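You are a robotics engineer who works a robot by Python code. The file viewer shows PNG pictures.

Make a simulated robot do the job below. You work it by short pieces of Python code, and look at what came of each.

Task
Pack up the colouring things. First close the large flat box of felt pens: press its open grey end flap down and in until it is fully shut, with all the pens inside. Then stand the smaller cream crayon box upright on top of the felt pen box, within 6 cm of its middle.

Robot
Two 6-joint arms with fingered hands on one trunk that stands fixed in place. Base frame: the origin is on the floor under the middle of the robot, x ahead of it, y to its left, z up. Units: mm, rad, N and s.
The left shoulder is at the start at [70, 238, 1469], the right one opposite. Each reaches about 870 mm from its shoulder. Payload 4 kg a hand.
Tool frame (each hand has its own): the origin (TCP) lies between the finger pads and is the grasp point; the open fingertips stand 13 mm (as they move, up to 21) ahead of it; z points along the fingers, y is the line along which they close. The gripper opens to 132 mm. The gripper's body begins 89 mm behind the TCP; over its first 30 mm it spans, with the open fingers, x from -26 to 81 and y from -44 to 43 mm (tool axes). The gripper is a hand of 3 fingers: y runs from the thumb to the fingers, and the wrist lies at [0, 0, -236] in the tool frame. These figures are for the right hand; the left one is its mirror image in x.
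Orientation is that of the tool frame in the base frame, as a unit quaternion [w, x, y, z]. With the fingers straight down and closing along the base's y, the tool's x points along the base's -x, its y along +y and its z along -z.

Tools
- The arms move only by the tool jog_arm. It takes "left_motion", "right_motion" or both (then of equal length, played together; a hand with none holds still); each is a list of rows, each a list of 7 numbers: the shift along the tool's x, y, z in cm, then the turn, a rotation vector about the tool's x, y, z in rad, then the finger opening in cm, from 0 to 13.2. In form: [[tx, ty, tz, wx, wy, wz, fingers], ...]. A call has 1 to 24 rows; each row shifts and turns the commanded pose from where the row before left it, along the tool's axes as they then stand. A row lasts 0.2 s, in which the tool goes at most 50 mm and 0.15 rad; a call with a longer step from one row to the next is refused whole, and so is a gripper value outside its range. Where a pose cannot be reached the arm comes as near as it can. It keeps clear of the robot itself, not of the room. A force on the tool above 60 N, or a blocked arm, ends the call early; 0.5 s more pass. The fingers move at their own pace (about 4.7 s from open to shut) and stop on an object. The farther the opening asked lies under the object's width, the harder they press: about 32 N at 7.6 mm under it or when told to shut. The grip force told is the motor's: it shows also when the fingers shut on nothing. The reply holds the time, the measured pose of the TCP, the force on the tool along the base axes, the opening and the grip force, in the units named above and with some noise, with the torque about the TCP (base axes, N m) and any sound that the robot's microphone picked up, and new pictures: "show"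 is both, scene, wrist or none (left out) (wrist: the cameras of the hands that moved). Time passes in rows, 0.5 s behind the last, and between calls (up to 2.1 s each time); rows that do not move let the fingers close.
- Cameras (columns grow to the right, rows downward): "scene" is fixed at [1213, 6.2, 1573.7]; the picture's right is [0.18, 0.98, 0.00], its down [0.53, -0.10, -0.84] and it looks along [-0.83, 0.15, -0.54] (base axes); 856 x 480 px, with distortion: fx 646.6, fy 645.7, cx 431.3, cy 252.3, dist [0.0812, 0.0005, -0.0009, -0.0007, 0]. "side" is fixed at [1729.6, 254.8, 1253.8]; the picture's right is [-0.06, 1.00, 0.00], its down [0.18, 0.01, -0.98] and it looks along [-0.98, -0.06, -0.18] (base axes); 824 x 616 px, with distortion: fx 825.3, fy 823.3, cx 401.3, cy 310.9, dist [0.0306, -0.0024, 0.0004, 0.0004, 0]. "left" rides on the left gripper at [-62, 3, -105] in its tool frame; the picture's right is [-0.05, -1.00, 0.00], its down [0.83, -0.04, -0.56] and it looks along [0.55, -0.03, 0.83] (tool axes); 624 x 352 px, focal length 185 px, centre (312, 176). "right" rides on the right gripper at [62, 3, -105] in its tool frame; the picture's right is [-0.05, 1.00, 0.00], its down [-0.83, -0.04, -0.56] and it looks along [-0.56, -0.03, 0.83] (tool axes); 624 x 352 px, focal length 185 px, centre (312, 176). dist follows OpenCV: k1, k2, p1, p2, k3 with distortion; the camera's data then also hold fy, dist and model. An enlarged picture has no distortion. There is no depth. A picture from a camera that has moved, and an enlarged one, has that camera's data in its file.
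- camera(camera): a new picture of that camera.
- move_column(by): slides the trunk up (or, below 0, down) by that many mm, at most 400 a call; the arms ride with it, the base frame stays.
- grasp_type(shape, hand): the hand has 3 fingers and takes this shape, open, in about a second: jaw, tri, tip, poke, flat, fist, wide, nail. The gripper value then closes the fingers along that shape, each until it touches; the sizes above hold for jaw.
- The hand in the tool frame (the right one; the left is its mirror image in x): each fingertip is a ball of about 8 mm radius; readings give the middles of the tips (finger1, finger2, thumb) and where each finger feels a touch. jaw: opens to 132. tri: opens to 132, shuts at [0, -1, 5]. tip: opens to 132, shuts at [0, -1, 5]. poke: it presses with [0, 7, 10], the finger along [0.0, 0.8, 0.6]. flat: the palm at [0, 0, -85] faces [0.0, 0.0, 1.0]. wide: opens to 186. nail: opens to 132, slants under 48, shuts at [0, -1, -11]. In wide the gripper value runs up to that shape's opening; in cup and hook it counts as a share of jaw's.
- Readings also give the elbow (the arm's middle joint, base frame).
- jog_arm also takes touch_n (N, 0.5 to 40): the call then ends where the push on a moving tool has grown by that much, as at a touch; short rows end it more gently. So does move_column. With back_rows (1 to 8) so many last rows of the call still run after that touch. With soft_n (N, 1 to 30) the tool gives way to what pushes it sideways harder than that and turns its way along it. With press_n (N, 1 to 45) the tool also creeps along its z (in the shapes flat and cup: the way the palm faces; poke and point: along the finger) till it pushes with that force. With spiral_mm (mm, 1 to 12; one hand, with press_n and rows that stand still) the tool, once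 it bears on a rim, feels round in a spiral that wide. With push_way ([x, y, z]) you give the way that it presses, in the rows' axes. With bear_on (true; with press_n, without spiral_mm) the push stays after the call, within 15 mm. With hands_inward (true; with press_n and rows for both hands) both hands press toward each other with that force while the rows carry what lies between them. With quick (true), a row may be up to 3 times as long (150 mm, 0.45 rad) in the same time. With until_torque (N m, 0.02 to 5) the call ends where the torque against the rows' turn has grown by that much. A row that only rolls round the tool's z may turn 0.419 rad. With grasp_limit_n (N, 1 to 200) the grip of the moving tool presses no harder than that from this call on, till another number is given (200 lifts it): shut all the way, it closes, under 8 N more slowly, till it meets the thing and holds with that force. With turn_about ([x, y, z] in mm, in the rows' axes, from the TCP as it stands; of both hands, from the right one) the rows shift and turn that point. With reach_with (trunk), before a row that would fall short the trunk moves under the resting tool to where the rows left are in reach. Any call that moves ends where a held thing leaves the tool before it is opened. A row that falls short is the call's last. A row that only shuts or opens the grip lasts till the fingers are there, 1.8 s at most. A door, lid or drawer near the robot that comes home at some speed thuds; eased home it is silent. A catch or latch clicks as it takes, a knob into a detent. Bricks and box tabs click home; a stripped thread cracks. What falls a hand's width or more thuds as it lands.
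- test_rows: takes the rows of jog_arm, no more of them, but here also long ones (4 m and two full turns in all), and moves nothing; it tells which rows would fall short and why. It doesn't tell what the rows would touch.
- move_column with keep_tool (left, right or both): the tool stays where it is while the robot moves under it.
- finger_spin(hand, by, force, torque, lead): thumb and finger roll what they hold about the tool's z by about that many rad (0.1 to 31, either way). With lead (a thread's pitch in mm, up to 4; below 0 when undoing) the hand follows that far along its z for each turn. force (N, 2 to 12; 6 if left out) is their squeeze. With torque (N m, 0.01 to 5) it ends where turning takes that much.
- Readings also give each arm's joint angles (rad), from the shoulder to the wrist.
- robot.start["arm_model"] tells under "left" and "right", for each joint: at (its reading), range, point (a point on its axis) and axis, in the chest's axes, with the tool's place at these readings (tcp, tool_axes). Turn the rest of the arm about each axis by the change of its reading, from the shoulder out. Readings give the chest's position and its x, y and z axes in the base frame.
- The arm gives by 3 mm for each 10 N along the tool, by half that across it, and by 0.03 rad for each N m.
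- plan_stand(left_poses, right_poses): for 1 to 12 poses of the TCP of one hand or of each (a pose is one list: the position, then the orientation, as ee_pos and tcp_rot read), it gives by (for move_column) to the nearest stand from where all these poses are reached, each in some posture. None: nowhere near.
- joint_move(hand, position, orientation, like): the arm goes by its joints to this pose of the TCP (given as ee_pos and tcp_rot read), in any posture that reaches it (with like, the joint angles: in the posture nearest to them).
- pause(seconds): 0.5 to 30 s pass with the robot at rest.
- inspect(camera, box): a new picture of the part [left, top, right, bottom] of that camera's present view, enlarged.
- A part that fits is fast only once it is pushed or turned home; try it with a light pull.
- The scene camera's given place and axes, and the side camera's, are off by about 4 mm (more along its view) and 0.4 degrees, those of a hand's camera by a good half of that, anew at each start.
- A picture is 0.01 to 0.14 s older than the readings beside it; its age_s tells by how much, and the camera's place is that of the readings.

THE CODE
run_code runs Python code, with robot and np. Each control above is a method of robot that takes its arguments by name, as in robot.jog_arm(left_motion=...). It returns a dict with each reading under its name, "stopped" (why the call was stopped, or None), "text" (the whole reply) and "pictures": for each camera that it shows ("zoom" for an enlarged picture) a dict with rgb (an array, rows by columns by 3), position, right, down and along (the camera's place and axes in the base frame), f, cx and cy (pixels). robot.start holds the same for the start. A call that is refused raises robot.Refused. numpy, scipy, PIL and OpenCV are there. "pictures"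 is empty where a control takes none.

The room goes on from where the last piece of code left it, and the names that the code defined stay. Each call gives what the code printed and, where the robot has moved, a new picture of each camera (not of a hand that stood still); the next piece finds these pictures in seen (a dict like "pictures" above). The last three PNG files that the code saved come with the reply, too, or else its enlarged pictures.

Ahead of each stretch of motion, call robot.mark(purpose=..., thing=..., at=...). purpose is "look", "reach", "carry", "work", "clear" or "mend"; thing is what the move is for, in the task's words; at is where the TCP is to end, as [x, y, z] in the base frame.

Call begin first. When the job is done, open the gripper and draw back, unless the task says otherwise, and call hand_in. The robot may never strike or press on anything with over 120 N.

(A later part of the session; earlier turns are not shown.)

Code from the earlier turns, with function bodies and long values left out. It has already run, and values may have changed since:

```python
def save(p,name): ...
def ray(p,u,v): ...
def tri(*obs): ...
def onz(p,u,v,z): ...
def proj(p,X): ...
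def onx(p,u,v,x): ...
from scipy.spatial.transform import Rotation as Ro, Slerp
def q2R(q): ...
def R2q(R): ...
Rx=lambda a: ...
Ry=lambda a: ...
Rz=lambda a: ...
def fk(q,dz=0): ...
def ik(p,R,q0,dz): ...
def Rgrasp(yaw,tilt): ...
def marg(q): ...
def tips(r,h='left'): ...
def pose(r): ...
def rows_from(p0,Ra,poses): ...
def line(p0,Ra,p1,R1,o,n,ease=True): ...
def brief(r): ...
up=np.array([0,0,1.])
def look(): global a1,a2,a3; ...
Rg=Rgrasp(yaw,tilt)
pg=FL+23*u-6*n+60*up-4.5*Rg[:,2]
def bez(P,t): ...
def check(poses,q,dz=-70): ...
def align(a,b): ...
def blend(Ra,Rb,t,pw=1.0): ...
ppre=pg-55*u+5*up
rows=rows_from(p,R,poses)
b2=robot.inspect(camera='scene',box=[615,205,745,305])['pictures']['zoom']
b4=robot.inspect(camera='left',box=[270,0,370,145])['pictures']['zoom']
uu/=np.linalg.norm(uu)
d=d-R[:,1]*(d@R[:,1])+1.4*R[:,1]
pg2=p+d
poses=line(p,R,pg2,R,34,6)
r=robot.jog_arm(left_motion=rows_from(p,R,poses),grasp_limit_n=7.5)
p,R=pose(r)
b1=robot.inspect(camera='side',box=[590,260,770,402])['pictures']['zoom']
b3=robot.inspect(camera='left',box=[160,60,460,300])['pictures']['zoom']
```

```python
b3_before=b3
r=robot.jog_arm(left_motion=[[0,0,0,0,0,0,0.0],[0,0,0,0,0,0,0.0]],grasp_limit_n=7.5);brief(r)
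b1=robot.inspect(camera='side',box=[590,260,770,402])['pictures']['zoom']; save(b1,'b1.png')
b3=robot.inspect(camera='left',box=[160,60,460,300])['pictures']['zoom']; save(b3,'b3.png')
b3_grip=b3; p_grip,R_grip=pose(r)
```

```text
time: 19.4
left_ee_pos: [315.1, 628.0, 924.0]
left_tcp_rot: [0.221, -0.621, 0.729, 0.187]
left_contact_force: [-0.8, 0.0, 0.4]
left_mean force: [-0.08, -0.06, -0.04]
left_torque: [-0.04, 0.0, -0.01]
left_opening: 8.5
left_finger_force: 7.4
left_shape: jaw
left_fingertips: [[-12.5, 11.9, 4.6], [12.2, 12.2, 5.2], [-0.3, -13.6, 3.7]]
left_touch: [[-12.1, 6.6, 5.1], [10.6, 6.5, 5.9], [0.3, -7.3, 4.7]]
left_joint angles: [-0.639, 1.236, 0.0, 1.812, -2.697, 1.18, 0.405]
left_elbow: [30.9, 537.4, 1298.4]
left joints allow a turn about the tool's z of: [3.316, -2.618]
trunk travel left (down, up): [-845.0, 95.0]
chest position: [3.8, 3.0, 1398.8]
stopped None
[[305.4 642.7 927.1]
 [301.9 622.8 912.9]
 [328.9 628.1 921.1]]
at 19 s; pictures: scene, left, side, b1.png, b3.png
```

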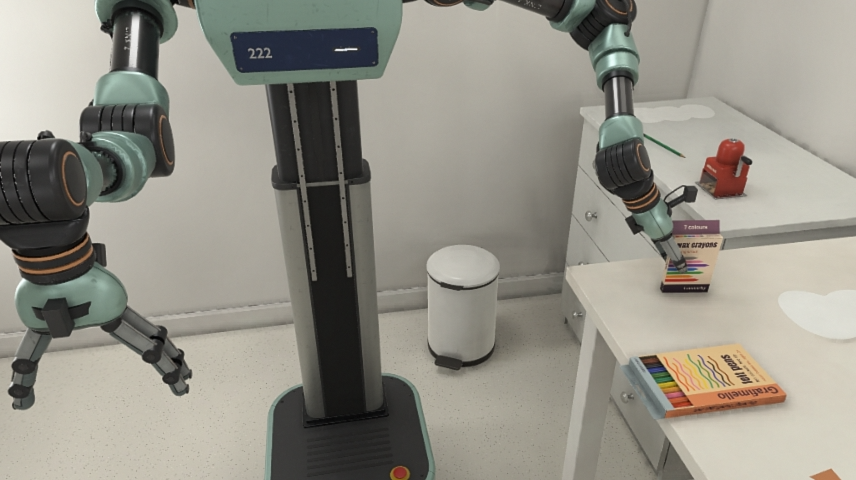

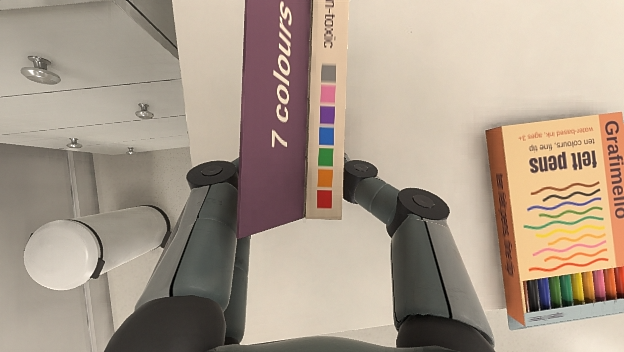

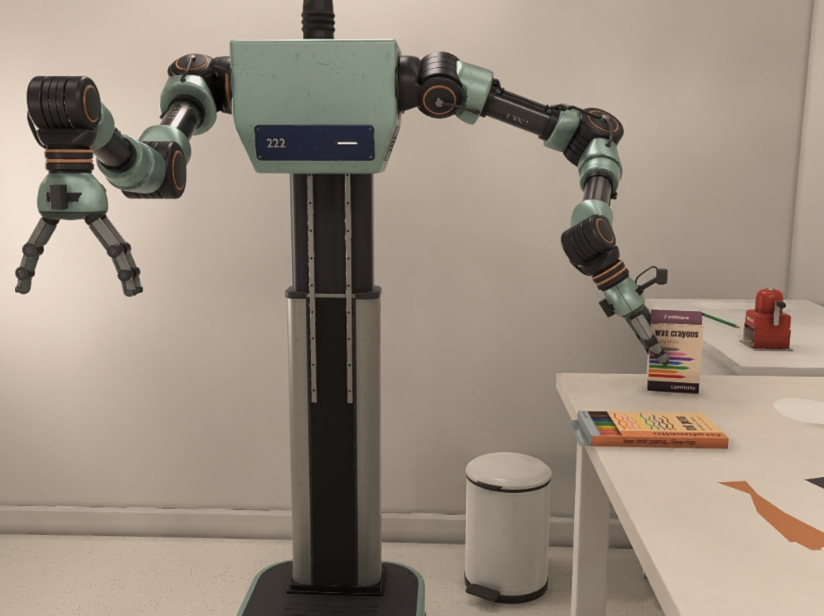

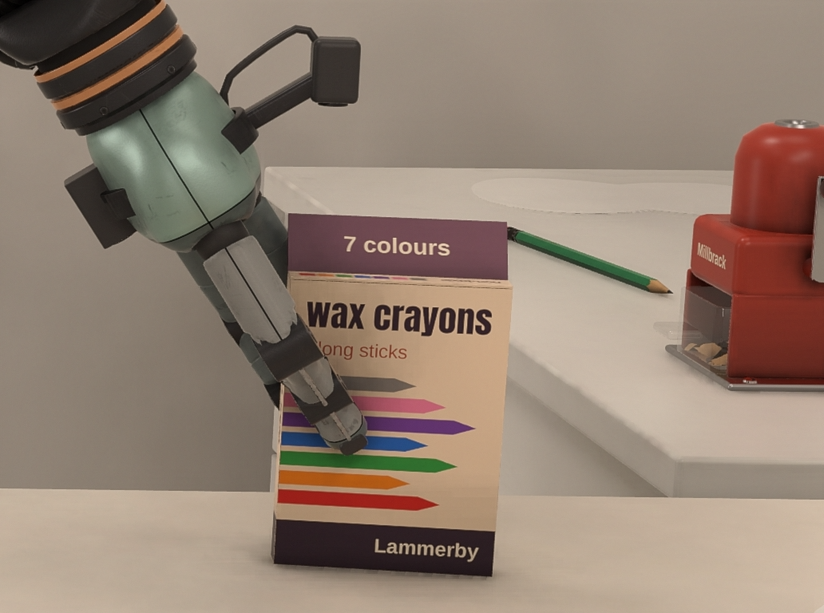

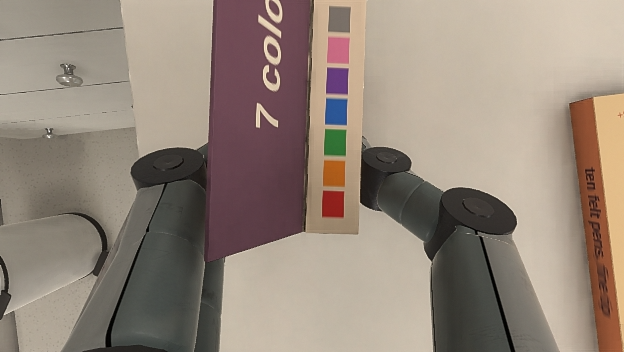

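```python
L=seen['left']
print([onz(L,*uv,876.3) for uv in((501,127),(621,112))])
p,R=pose(r)
dy=-66
Rp=Rz(dy)@R; u2=Rz(dy)@uu
C=np.array([552,557,0.])
pp=C-21.5*u2; pp[2]=923.6+15.3
phov=pp+12*up
N=20
s=0.5-0.5*np.cos(np.pi*np.arange(1,N+1)/N)
poses=[(p+3*up,R,0),(p+9*up,R,0)]
p1=p+9*up
s=np.array([(lambda x:0.55*x+1.9*x*x-1.45*x**3)(k/N) for k in range(1,N+1)])
for t in s:
    w=np.clip((t-0.05)/0.85,0,1);w=w*w*(3-2*w)
    poses.append((bez([p1,p1+[8,0,38],phov+[-25,8,32],phov],t),Rz(dy*w)@R,0))
check(poses,r['left_joint angles'])
rows=rows_from(p,R,poses);print(np.linalg.norm(np.array(rows)[:,3:6],axis=1).max(),np.linalg.norm(np.array(rows)[:,:3],axis=1))
print(robot.test_rows(left_motion=rows)['text'])
```

```text
[array([498.4, 645.4, 876.3]), array([619. , 646.8, 876.3])]
[315.1 628.  927. ] [-0.63, 1.23, 0.0, 1.81, -2.69, 1.18, 0.39] 0.0 0.17 fingers [307.6 631.5 923.7]
[315.1 628.  933. ] [-0.67, 1.29, 0.0, 1.82, -2.66, 1.17, 0.44] 0.0 0.2 fingers [307.6 631.5 929.7]
[316.4 627.8 936.6] [-0.68, 1.32, 0.0, 1.83, -2.64, 1.16, 0.46] 0.0 0.22 fingers [308.9 631.3 933.2]
[319.5 627.  940.9] [-0.68, 1.34, 0.0, 1.84, -2.63, 1.16, 0.47] 0.0 0.23 fingers [311.9 630.4 937.5]
[325.  625.2 945.6] [-0.68, 1.36, 0.0, 1.84, -2.62, 1.15, 0.47] 0.0 0.25 fingers [317.6 628.9 942.2]
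[333.5 622.4 950.4] [-0.69, 1.39, 0.0, 1.85, -2.61, 1.13, 0.45] 0.0 0.25 fingers [326.2 626.4 947.1]
[345.1 618.4 955.1] [-0.7, 1.42, 0.0, 1.86, -2.61, 1.09, 0.42] 0.0 0.25 fingers [338.1 622.9 951.8]
[359.8 613.3 959.5] [-0.71, 1.45, 0.0, 1.87, -2.62, 1.04, 0.37] 0.0 0.24 fingers [353.3 618.4 956.1]
[377.1 607.1 963.2] [-0.71, 1.47, 0.0, 1.87, -2.63, 0.98, 0.29] 0.0 0.23 fingers [371.2 612.9 959.9]
[396.4 600.1 966.2] [-0.67, 1.44, 0.0, 1.86, -2.63, 0.92, 0.14] 0.0 0.23 fingers [391.4 606.7 962.8]
[416.8 592.7 968.2] [-0.6, 1.38, 0.0, 1.83, -2.62, 0.87, -0.07] 0.0 0.25 fingers [412.7 600.  964.9]
[437.4 585.3 969.2] [-0.52, 1.3, 0.0, 1.8, -2.57, 0.83, -0.33] 0.0 0.29 fingers [434.3 593.  965.9]
[457.1 578.1 969.3] [-0.43, 1.22, 0.0, 1.75, -2.5, 0.82, -0.59] 0.0 0.36 fingers [455.1 586.1 965.9]
[475.2 571.5 968.3] [-0.33, 1.14, 0.0, 1.7, -2.44, 0.82, -0.82] 0.0 0.42 fingers [474.  579.7 965. ]
[491.  565.8 966.5] [-0.25, 1.07, 0.0, 1.65, -2.39, 0.84, -1.01] 0.0 0.47 fingers [490.4 574.  963.2]
[504.  561.1 964.1] [-0.18, 1.01, 0.0, 1.61, -2.37, 0.86, -1.15] 0.0 0.49 fingers [503.9 569.3 960.7]
[514.1 557.4 961.2] [-0.13, 0.96, 0.0, 1.58, -2.37, 0.89, -1.23] 0.0 0.49 fingers [514.2 565.7 957.9]
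[521.4 554.8 958.2] [-0.09, 0.92, 0.0, 1.55, -2.39, 0.91, -1.26] 0.0 0.47 fingers [521.5 563.1 954.9]
[526.3 553.1 955.4] [-0.06, 0.89, 0.0, 1.53, -2.4, 0.92, -1.28] 0.0 0.46 fingers [526.4 561.4 952. ]
[529.2 552.1 953. ] [-0.05, 0.87, 0.0, 1.52, -2.41, 0.92, -1.3] 0.0 0.45 fingers [529.3 560.4 949.7]
[530.8 551.6 951.5] [-0.04, 0.86, 0.0, 1.51, -2.42, 0.93, -1.3] 0.0 0.44 fingers [530.9 559.9 948.1]
[531.2 551.5 950.9] [-0.04, 0.86, 0.0, 1.51, -2.42, 0.93, -1.3] 0.0 0.44 fingers [531.3 559.8 947.6]
0.13972303012034995 [0.3 0.6 0.4 0.5 0.7 1.  1.3 1.6 1.9 2.1 2.2 2.2 2.1 1.9 1.7 1.4 1.1 0.8 0.6 0.4 0.2 0.1]
every row is in reach
left fingertips at the last pose, as now bent (base frame): [[541.0, 567.0, 953.0], [522.0, 562.0, 939.0], [537.0, 539.0, 947.0]]
at 19 s; pictures: scene, side
```

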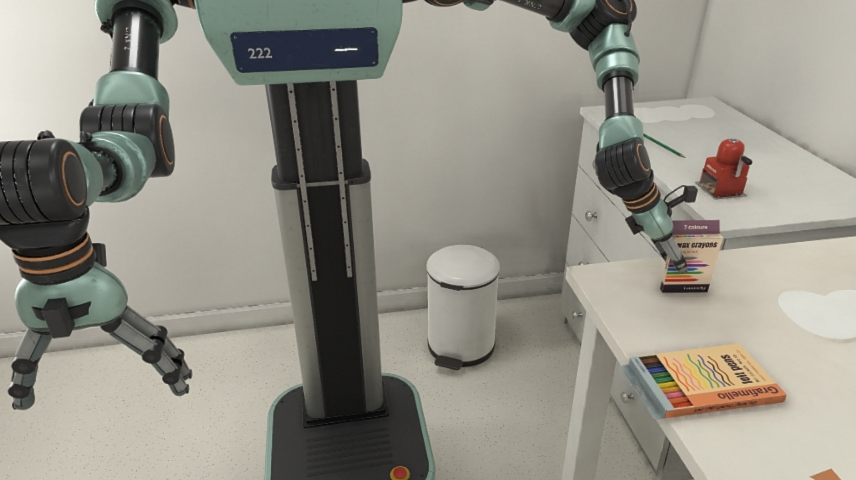

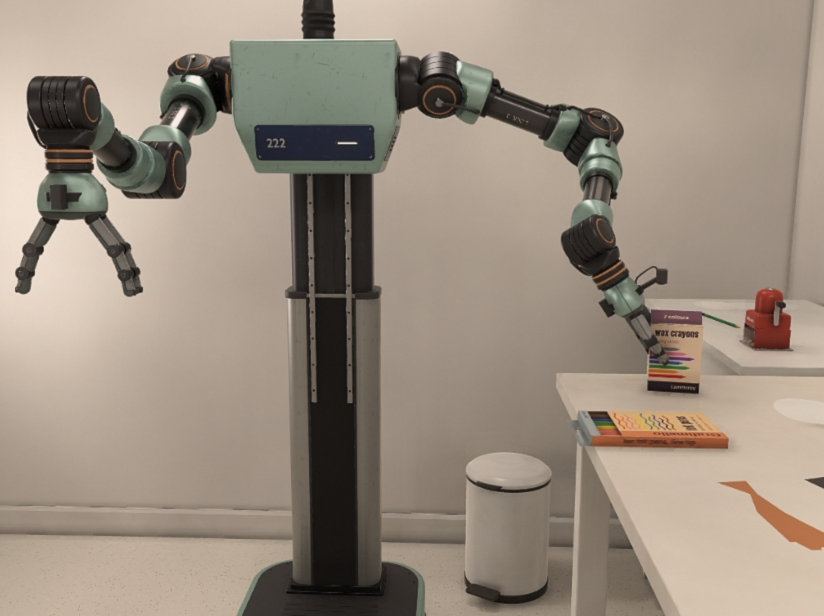

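```python
poses=[(p+3*up,R,0),(p+8*up,R,0)]
p1=p+8*up
for t in s:
    w=np.clip((t-0.05)/0.85,0,1);w=w*w*(3-2*w)
    poses.append((bez([p1,p1+[40,-5,34],phov+[-25,8,32],phov],t),Rz(dy*w)@R,0))
q=r['left_joint angles'];Q=[]
for a,b,_ in poses:
    q,e=ik(a,b,q,-70);Q.append([q[1],marg(q),e,a[0],a[2]])
Q=np.array(Q);print(Q[:,0].max(),Q[:,1].min(),Q[:,2].max())
rows=rows_from(p,R,poses)
t=robot.test_rows(left_motion=rows)['text'];print(t)
assert 'every row is in reach' in t and Q[:,1].min()>0.08
robot.mark(purpose='carry',thing='cream crayon box',at=pp.tolist())
r=robot.jog_arm(left_motion=rows);brief(r)
def look2():
    global b1,b2,b3
    b1=robot.inspect(camera='side',box=[555,300,765,457])['pictures']['zoom']; save(b1,'b1.png')
    b2=robot.inspect(camera='scene',box=[600,275,820,425])['pictures']['zoom']; save(b2,'b2.png')
    b3=robot.inspect(camera='left',box=[160,60,460,300])['pictures']['zoom']; save(b3,'b3.png')
look2()
```

```text
1.2810671436971592 0.17423939533570554 3.8541195815759997e-11
every row is in reach
left fingertips at the last pose, as now bent (base frame): [[541.0, 567.0, 953.0], [522.0, 562.0, 939.0], [537.0, 539.0, 947.0]]
time: 24.1
left_ee_pos: [530.9, 551.9, 951.3]
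left_tcp_rot: [0.287, -0.124, 0.949, 0.041]
left_contact_force: [0.0, 0.7, -0.6]
left_torque: [0.01, 0.02, 0.0]
left_opening: 8.3
left_finger_force: 7.2
left_shape: jaw
left_fingertips: [[-12.1, 12.2, 6.3], [12.2, 12.2, 5.2], [-0.3, -13.6, 3.7]]
left_touch: [[-11.9, 5.7, 5.7], [11.1, 5.3, 4.9], [-0.6, -7.2, 4.5]]
left_joint angles: [-0.051, 0.874, 0.0, 1.534, -2.435, 0.925, -1.278]
left_elbow: [87.7, 482.8, 1190.0]
left joints allow a turn about the tool's z of: [1.571, -4.189]
trunk travel left (down, up): [-845.0, 95.0]
chest position: [4.8, 1.3, 1398.3]
stopped None
[[540.8 567.2 952.9]
 [520.7 561.9 940.3]
 [536.6 539.4 948.3]]
at 24 s; pictures: scene, left, side, b1.png, b2.png, b3.png
```

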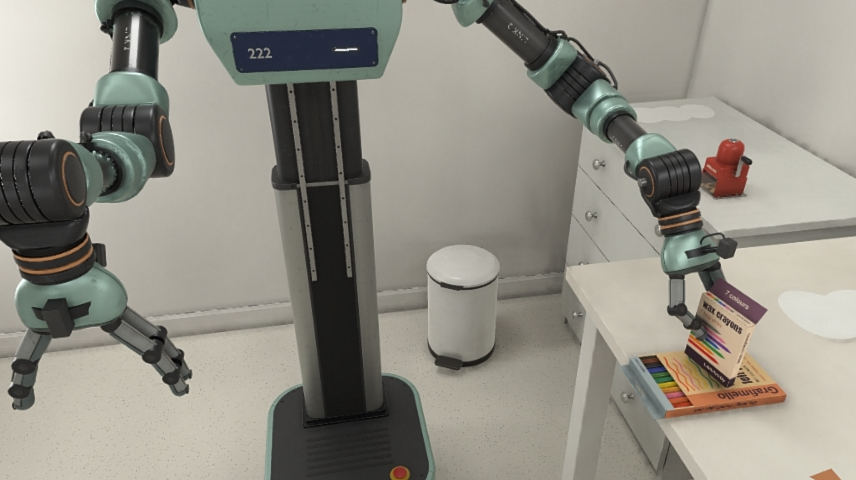

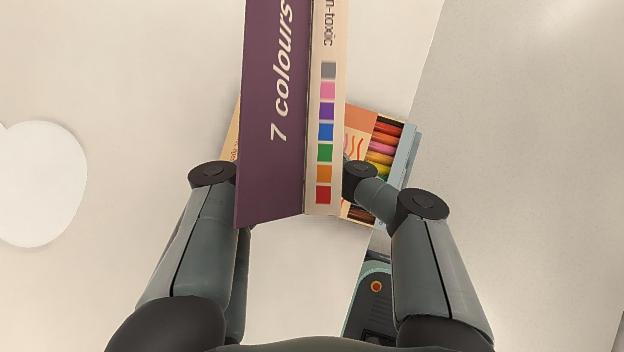

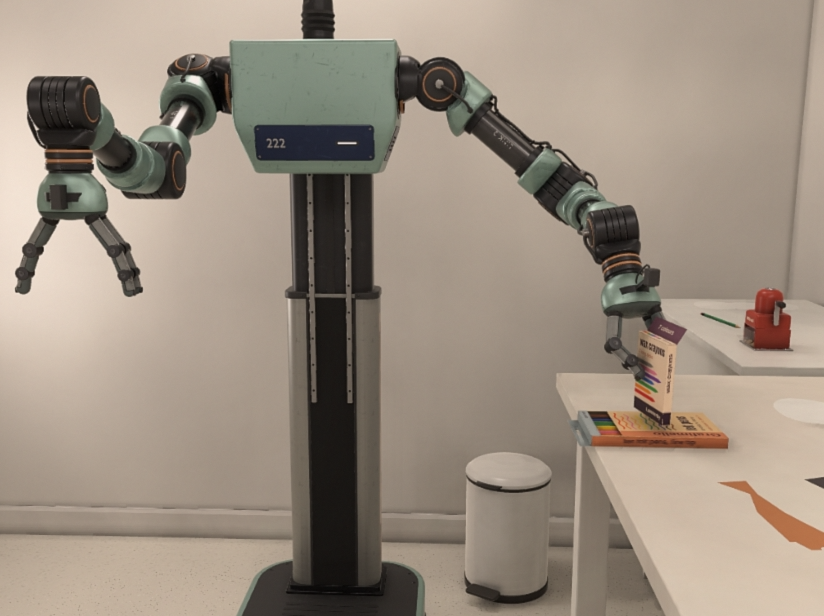

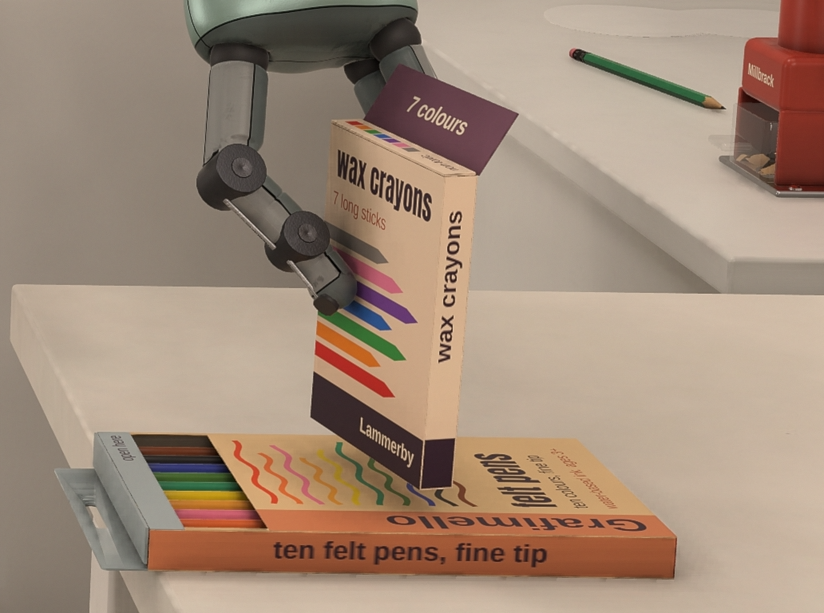

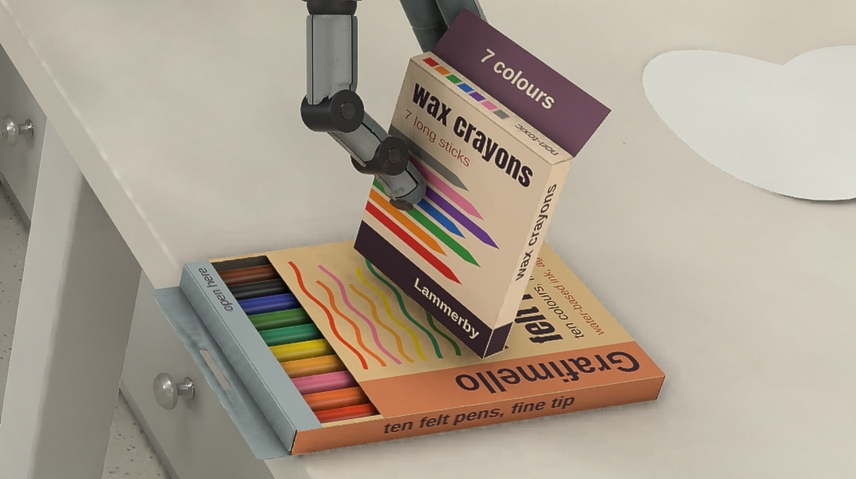

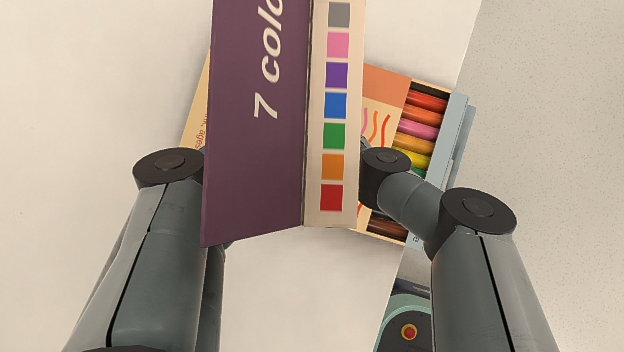

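```python
pts={'BL':[(b1,311,417),(b2,354,248)],'BR':[(b1,421,489),(b2,483,359)],'BRb':[(b1,453,487),(b2,505,349)],
'TL':[(b1,332,121),(b2,410,57)],'TR':[(b1,444,177),(b2,551,165)],'TRb':[(b1,476,175),(b2,573,158)],
'pen near mouth':[(b1,150,530),(b2,297,430)],'pen near end':[(b1,677,538),(b2,665,374)],'pen far mouth':[(b1,96,433),(b2,184,263)]}
P2={}
for k,o in pts.items(): P2[k],e=tri(*o);print(k,P2[k],e)
n2=np.array([u2[1],-u2[0],0])
for a,b in(('BL','TL'),('BR','TR'),('BRb','TRb')):
    v=P2[b]-P2[a];print('lean along width, normal',np.degrees(v@u2/v[2]),np.degrees(v@n2/v[2]))
for a,b in(('BL','BR'),('TL','TR')):
    v=P2[b]-P2[a];print(np.degrees(v[2]/np.linalg.norm(v)))
```

```text
BL [514.8 536.9 888.3] [1.6 1.6]
BR [594.9 558.8 886.1] [1.5 1.5]
BRb [591.3 571.6 886.2] [2.2 2.2]
TL [ 515.5  538.6 1005. ] [1.5 1.5]
TR [ 596.   560.  1001.8] [1.5 1.5]
TRb [ 593.9  571.8 1002.2] [1.6 1.6]
pen near mouth [610.5 460.1 874.1] [1.7 1.7]
pen near end [609.1 646.  874.5] [2. 2.]
pen far mouth [496.  458.3 874.6] [1.7 1.7]
lean along width, normal 0.5390077590166509 -0.724270059447197
lean along width, normal 0.6778168729485895 -0.4417155167993665
lean along width, normal 1.2528427486580125 0.2531384049244266
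-1.5087479706028735
-2.194833258528545
at 24 s; pictures: none, as the robot has not moved
```

```python
p,R=pose(r)
Rl=Ro.from_rotvec(np.radians(1.0)*n2+np.radians(0.3)*u2).as_matrix()@R
pe=p-12.6*up
robot.mark(purpose='carry',thing='cream crayon box',at=pe.tolist())
poses=line(p,R,pe+4*up,Rl,0,3,False)+[(pe+h*up,Rl,0) for h in (2.5,1.5,0.7,0,-0.7,-1.4,-2.1)]
r=robot.jog_arm(left_motion=rows_from(p,R,poses),touch_n=2.0);brief(r)
look2()
```

```text
time: 26.5
left_ee_pos: [530.5, 551.8, 938.9]
left_tcp_rot: [0.293, -0.124, 0.947, 0.042]
left_contact_force: [-0.8, -0.5, -0.7]
left_torque: [0.0, -0.02, 0.02]
left_opening: 8.3
left_finger_force: 7.6
left_shape: jaw
left_fingertips: [[-12.1, 12.2, 6.3], [12.5, 11.9, 4.9], [-0.3, -13.6, 3.7]]
left_touch: [[-11.8, 5.9, 6.3], [11.2, 5.7, 5.1], [0.2, -6.8, 3.4]]
left_joint angles: [-0.054, 0.846, 0.0, 1.508, -2.457, 0.888, -1.293]
left_elbow: [89.5, 477.0, 1187.4]
left joints allow a turn about the tool's z of: [1.571, -4.189]
trunk travel left (down, up): [-845.0, 95.0]
chest position: [4.5, 1.2, 1398.3]
stopped in row 9 (left hand): the force on the tool changed by as much as was asked; the commanded pose now lies on the row's line, as far along as the tool got
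stopped stopped in row 9 (left hand): the force on the tool changed by as much as was asked; the commanded pose now lies on the row's line, as far along as the tool got
[[540.4 567.1 940.6]
 [520.1 561.4 927.9]
 [536.3 539.3 935.9]]
at 26 s; pictures: scene, left, side, b1.png, b2.png, b3.png
```

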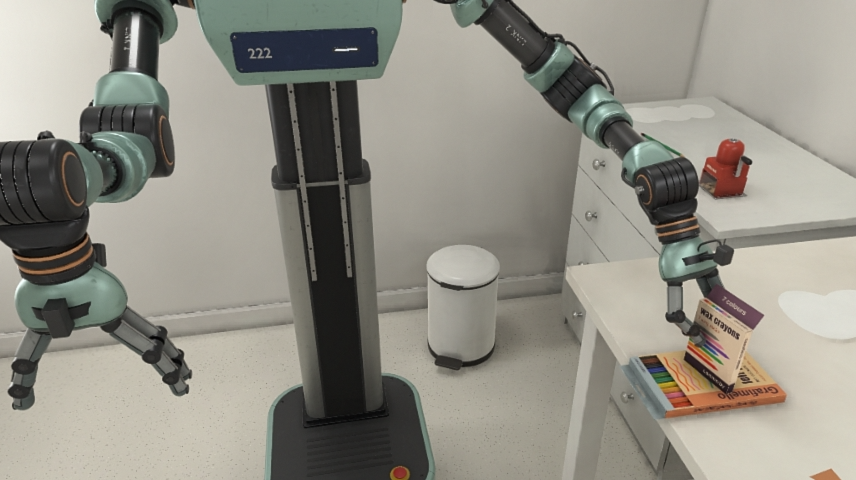

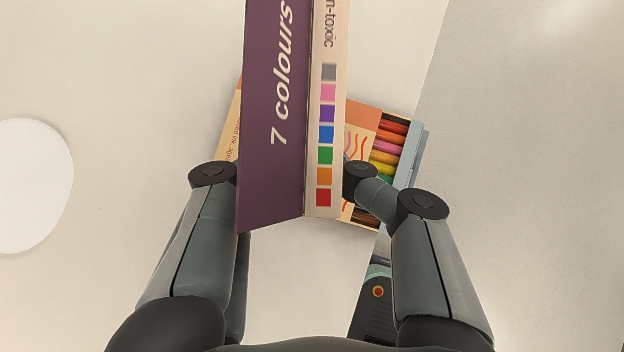

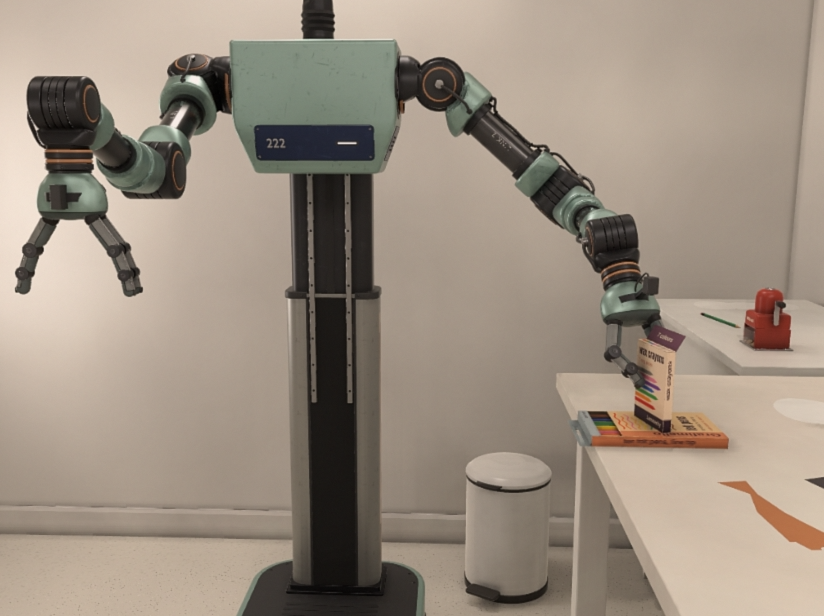

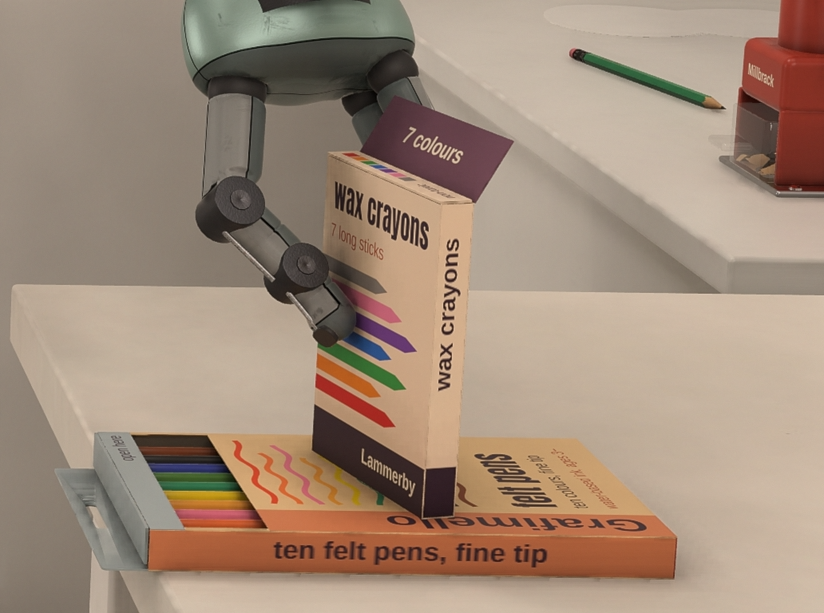

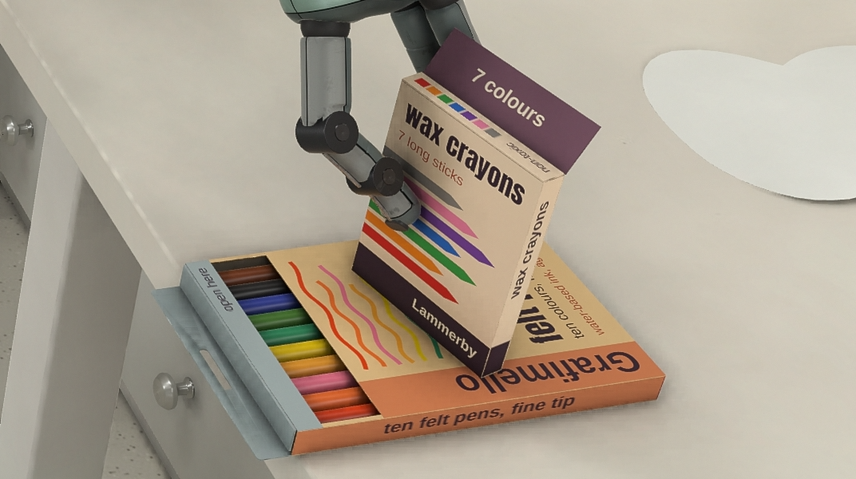

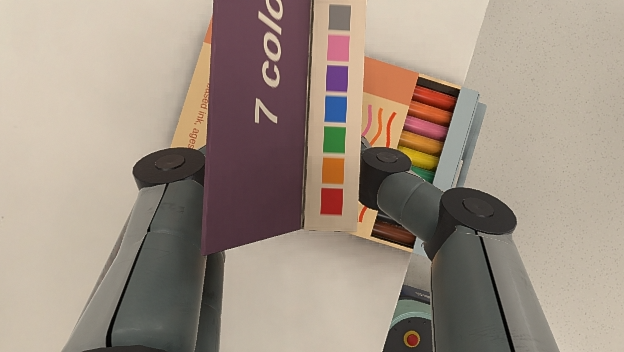

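```python
pts={'BL':[(b1,313,449),(b2,352,269)],'BR':[(b1,423,517),(b2,481,378)],'BRb':[(b1,454,515),(b2,502,369)],
'TL':[(b1,329,152),(b2,402,79)],'TR':[(b1,441,204),(b2,542,183)],'TRb':[(b1,473,202),(b2,565,175)]}
for k,o in pts.items(): P2[k],e=tri(*o);print(k,P2[k],e)
ln=[]
for a,b in(('BL','TL'),('BR','TR'),('BRb','TRb')):
    v=P2[b]-P2[a];ln.append([np.degrees(v@u2/v[2]),np.degrees(v@n2/v[2])])
print(np.array(ln))
assert abs(np.mean(ln,0)[1])<1.5 and P2['BL'][2]<876.5 and P2['BR'][2]<876.5
p,R=pose(r)
robot.mark(purpose='clear',thing='cream crayon box',at=p.tolist())
r=robot.jog_arm(left_motion=[[0,0,0,0,0,0,1.6],[0,0,0,0,0,0,5.0]]);brief(r)
look2()
```

```text
BL [516.4 537.9 875.8] [1.5 1.5]
BR [597.  559.4 876.1] [1.3 1.3]
BRb [593.9 571.6 876.3] [1.8 1.8]
TL [515.6 537.8 992.8] [1.1 1.1]
TR [595.3 559.4 991.6] [1.1 1.1]
TRb [593.  571.5 992.1] [1.5 1.5]
[[-0.4 -0.1]
 [-0.8 -0.3]
 [-0.4 -0.1]]
time: 28.2
left_ee_pos: [531.4, 551.4, 938.2]
left_tcp_rot: [0.293, -0.124, 0.947, 0.042]
left_contact_force: [0.8, 0.1, -0.4]
left_mean force: [0.03, 0.0, 0.17]
left_torque: [0.01, 0.0, 0.03]
left_opening: 48.8
left_finger_force: 0.0
left_shape: jaw
left_fingertips: [[-12.1, 33.5, 6.0], [11.1, 33.4, 5.6], [0.1, -33.8, 4.2]]
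left_joint angles: [-0.054, 0.845, 0.0, 1.506, -2.457, 0.887, -1.295]
left_elbow: [87.7, 477.3, 1186.1]
left joints allow a turn about the tool's z of: [1.571, -4.189]
trunk travel left (down, up): [-845.0, 95.0]
chest position: [4.6, 1.2, 1398.3]
stopped None
[[535.6 587.2 940.3]
 [516.9 582.2 927.5]
 [542.4 519.4 934.4]]
at 28 s; pictures: scene, left, side, b1.png, b2.png, b3.png
```

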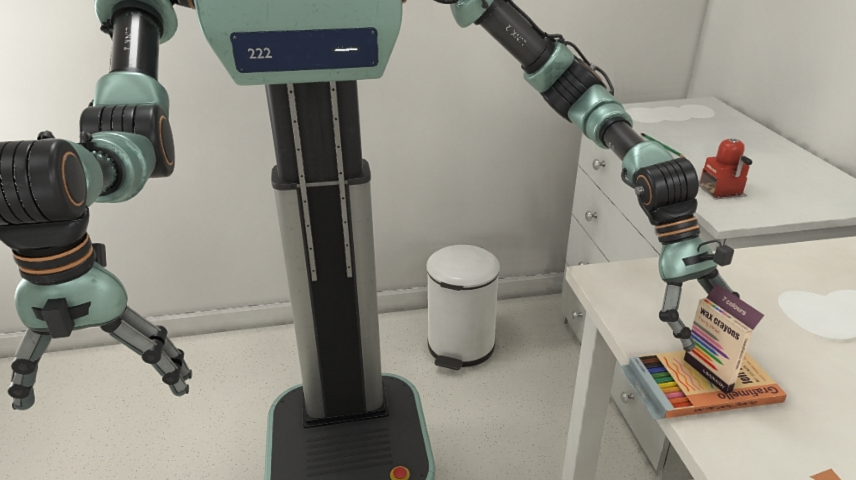

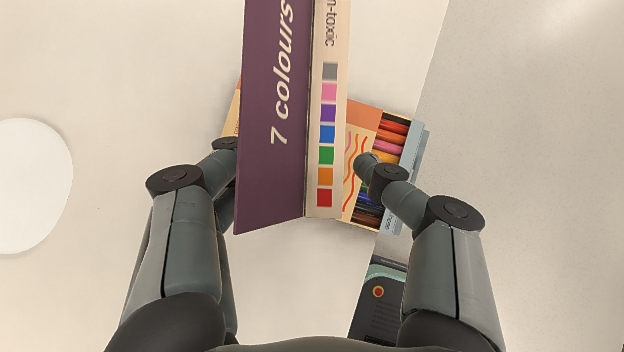

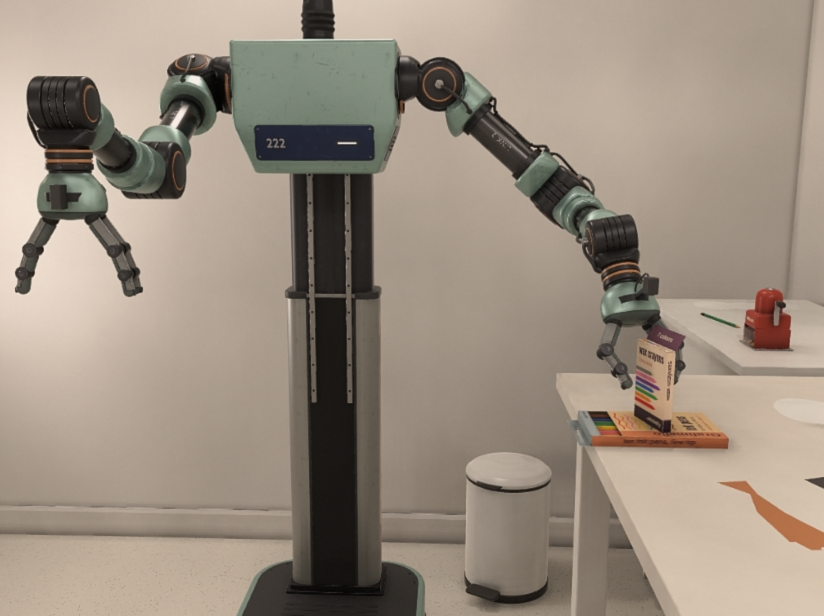

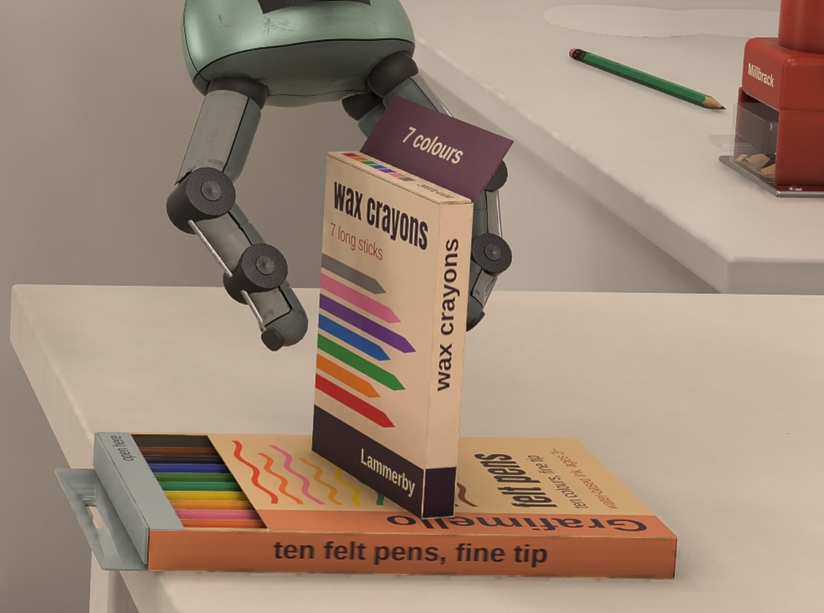

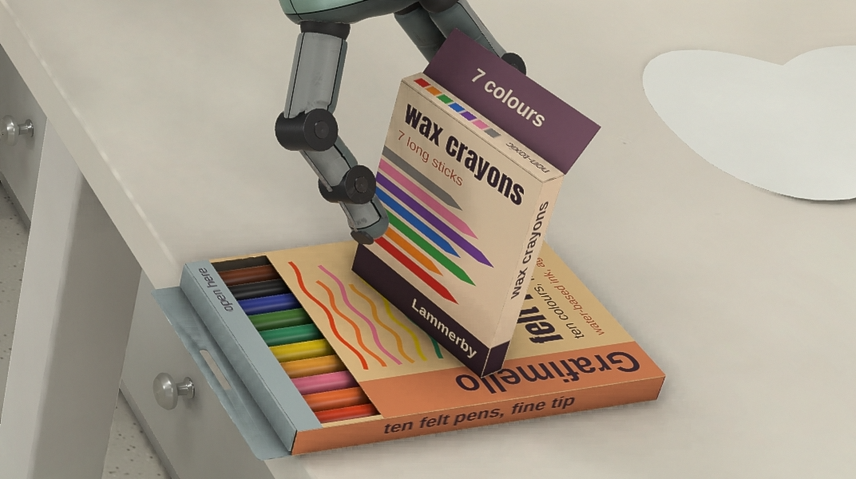

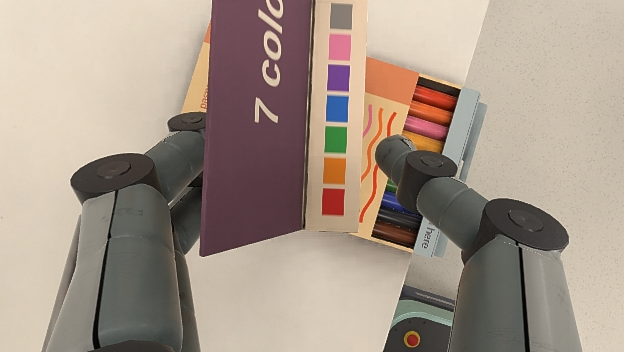

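```python
p,R=pose(r)
pb=p-105*u2+30*up+25*n2
s=0.5-0.5*np.cos(np.pi*np.arange(1,11)/10)
poses=[(bez([p,p-80*u2+8*up,pb],t),R,105) for t in s]
q=r['left_joint angles'];Q=[]
for a,b,_ in poses:
    q,e=ik(a,b,q,-70);Q.append([q[1],marg(q),e])
Q=np.array(Q);print(Q[:,0].max(),Q[:,1].min(),Q[:,2].max())
rows=rows_from(p,R,poses)
t=robot.test_rows(left_motion=rows)['text'];print(t)
assert 'every row is in reach' in t and Q[:,0].max()<1.42
robot.mark(purpose='clear',thing='cream crayon box',at=pb.tolist())
r=robot.jog_arm(left_motion=rows);brief(r)
b1=robot.inspect(camera='side',box=[555,300,765,457])['pictures']['zoom']; save(b1,'b1.png')
b2=robot.inspect(camera='scene',box=[600,275,820,425])['pictures']['zoom']; save(b2,'b2.png')
a1=robot.inspect(camera='side',box=[558,395,638,455])['pictures']['zoom']; save(a1,'a1.png')
print('offset from middle',(P2['BL']+P2['BRb'])/2-(P2['pen near end']+P2['pen far mouth'])/2)
```

```text
1.405589964448103 0.19815681451389588 6.19438495998186e-11
every row is in reach
left fingertips at the last pose, as now bent (base frame): [[440.0, 537.0, 970.0], [421.0, 532.0, 956.0], [447.0, 469.0, 964.0]]
time: 30.8
left_ee_pos: [436.2, 499.9, 967.0]
left_tcp_rot: [0.293, -0.124, 0.947, 0.043]
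left_contact_force: [-0.4, 0.5, 0.0]
left_torque: [-0.02, -0.02, -0.01]
left_opening: 104.3
left_finger_force: 0.0
left_shape: jaw
left_fingertips: [[-12.1, 59.9, 5.4], [11.7, 60.3, 4.1], [-0.2, -62.2, 4.1]]
left_joint angles: [-0.726, 1.478, 0.0, 1.967, -2.724, 0.62, -0.267]
left_elbow: [76.4, 554.9, 1356.5]
left joints allow a turn about the tool's z of: [2.967, -3.316]
trunk travel left (down, up): [-845.0, 95.0]
chest position: [3.6, 1.0, 1398.0]
stopped None
[[433.2 561.1 969.9]
 [413.4 556.3 957.5]
 [454.8 440.5 963.2]]
offset from middle [2.6 2.6 1.5]
at 31 s; pictures: scene, left, side, b1.png, b2.png, a1.png
```

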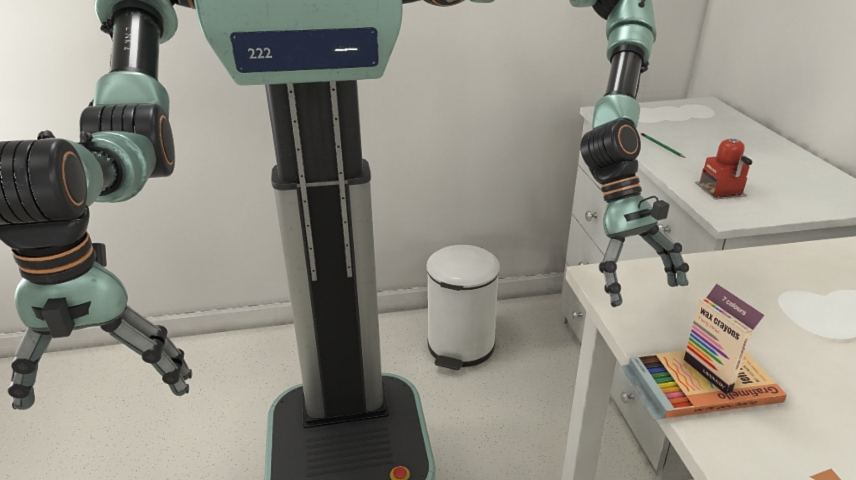

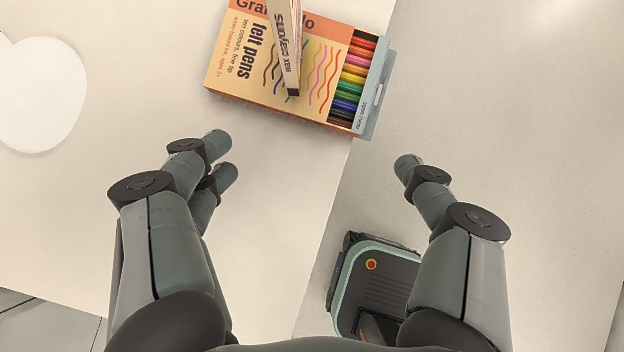

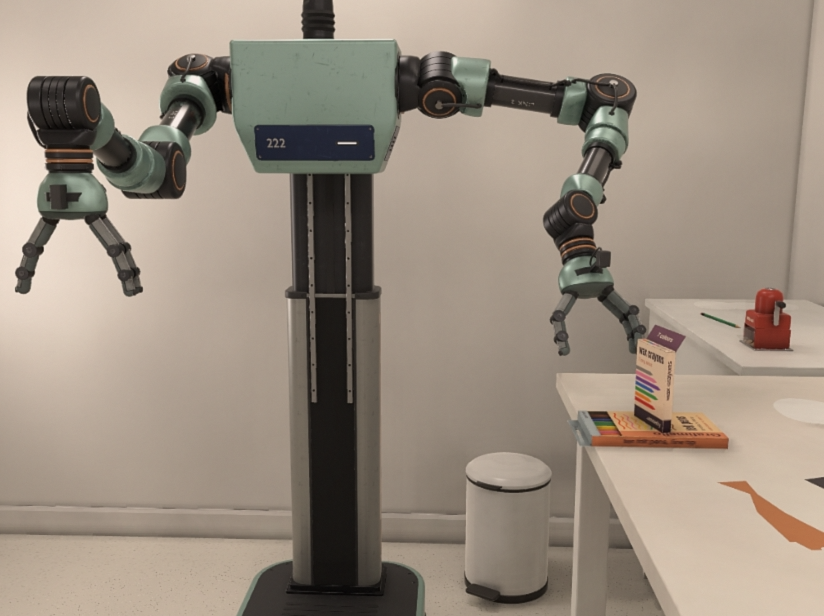

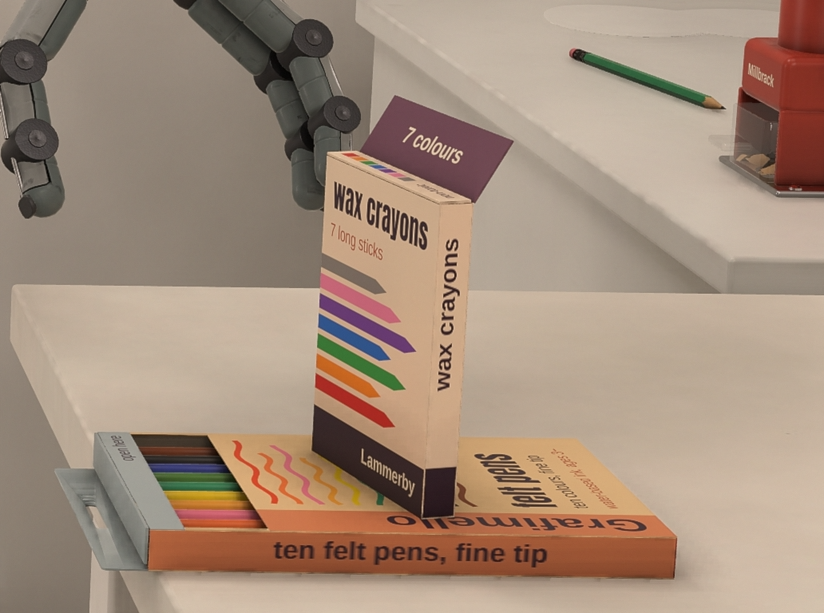

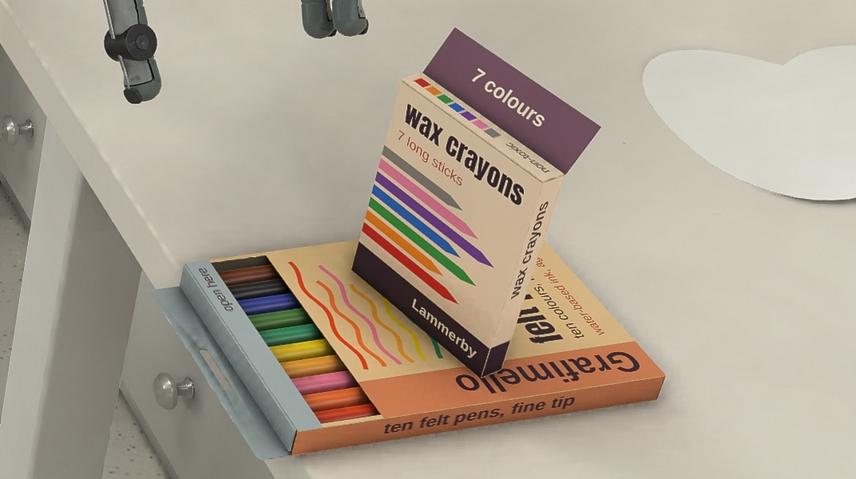

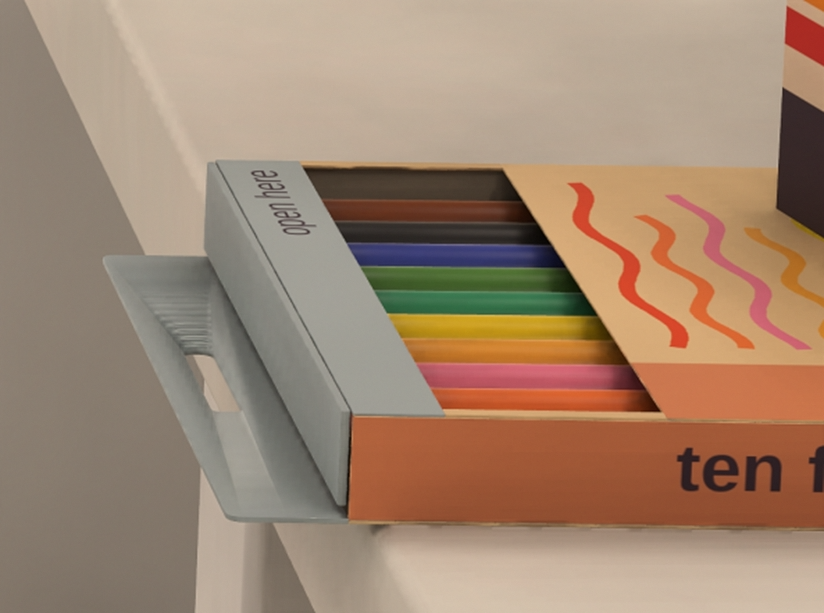

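Request:
hand_in()

```text
Handed in.
```

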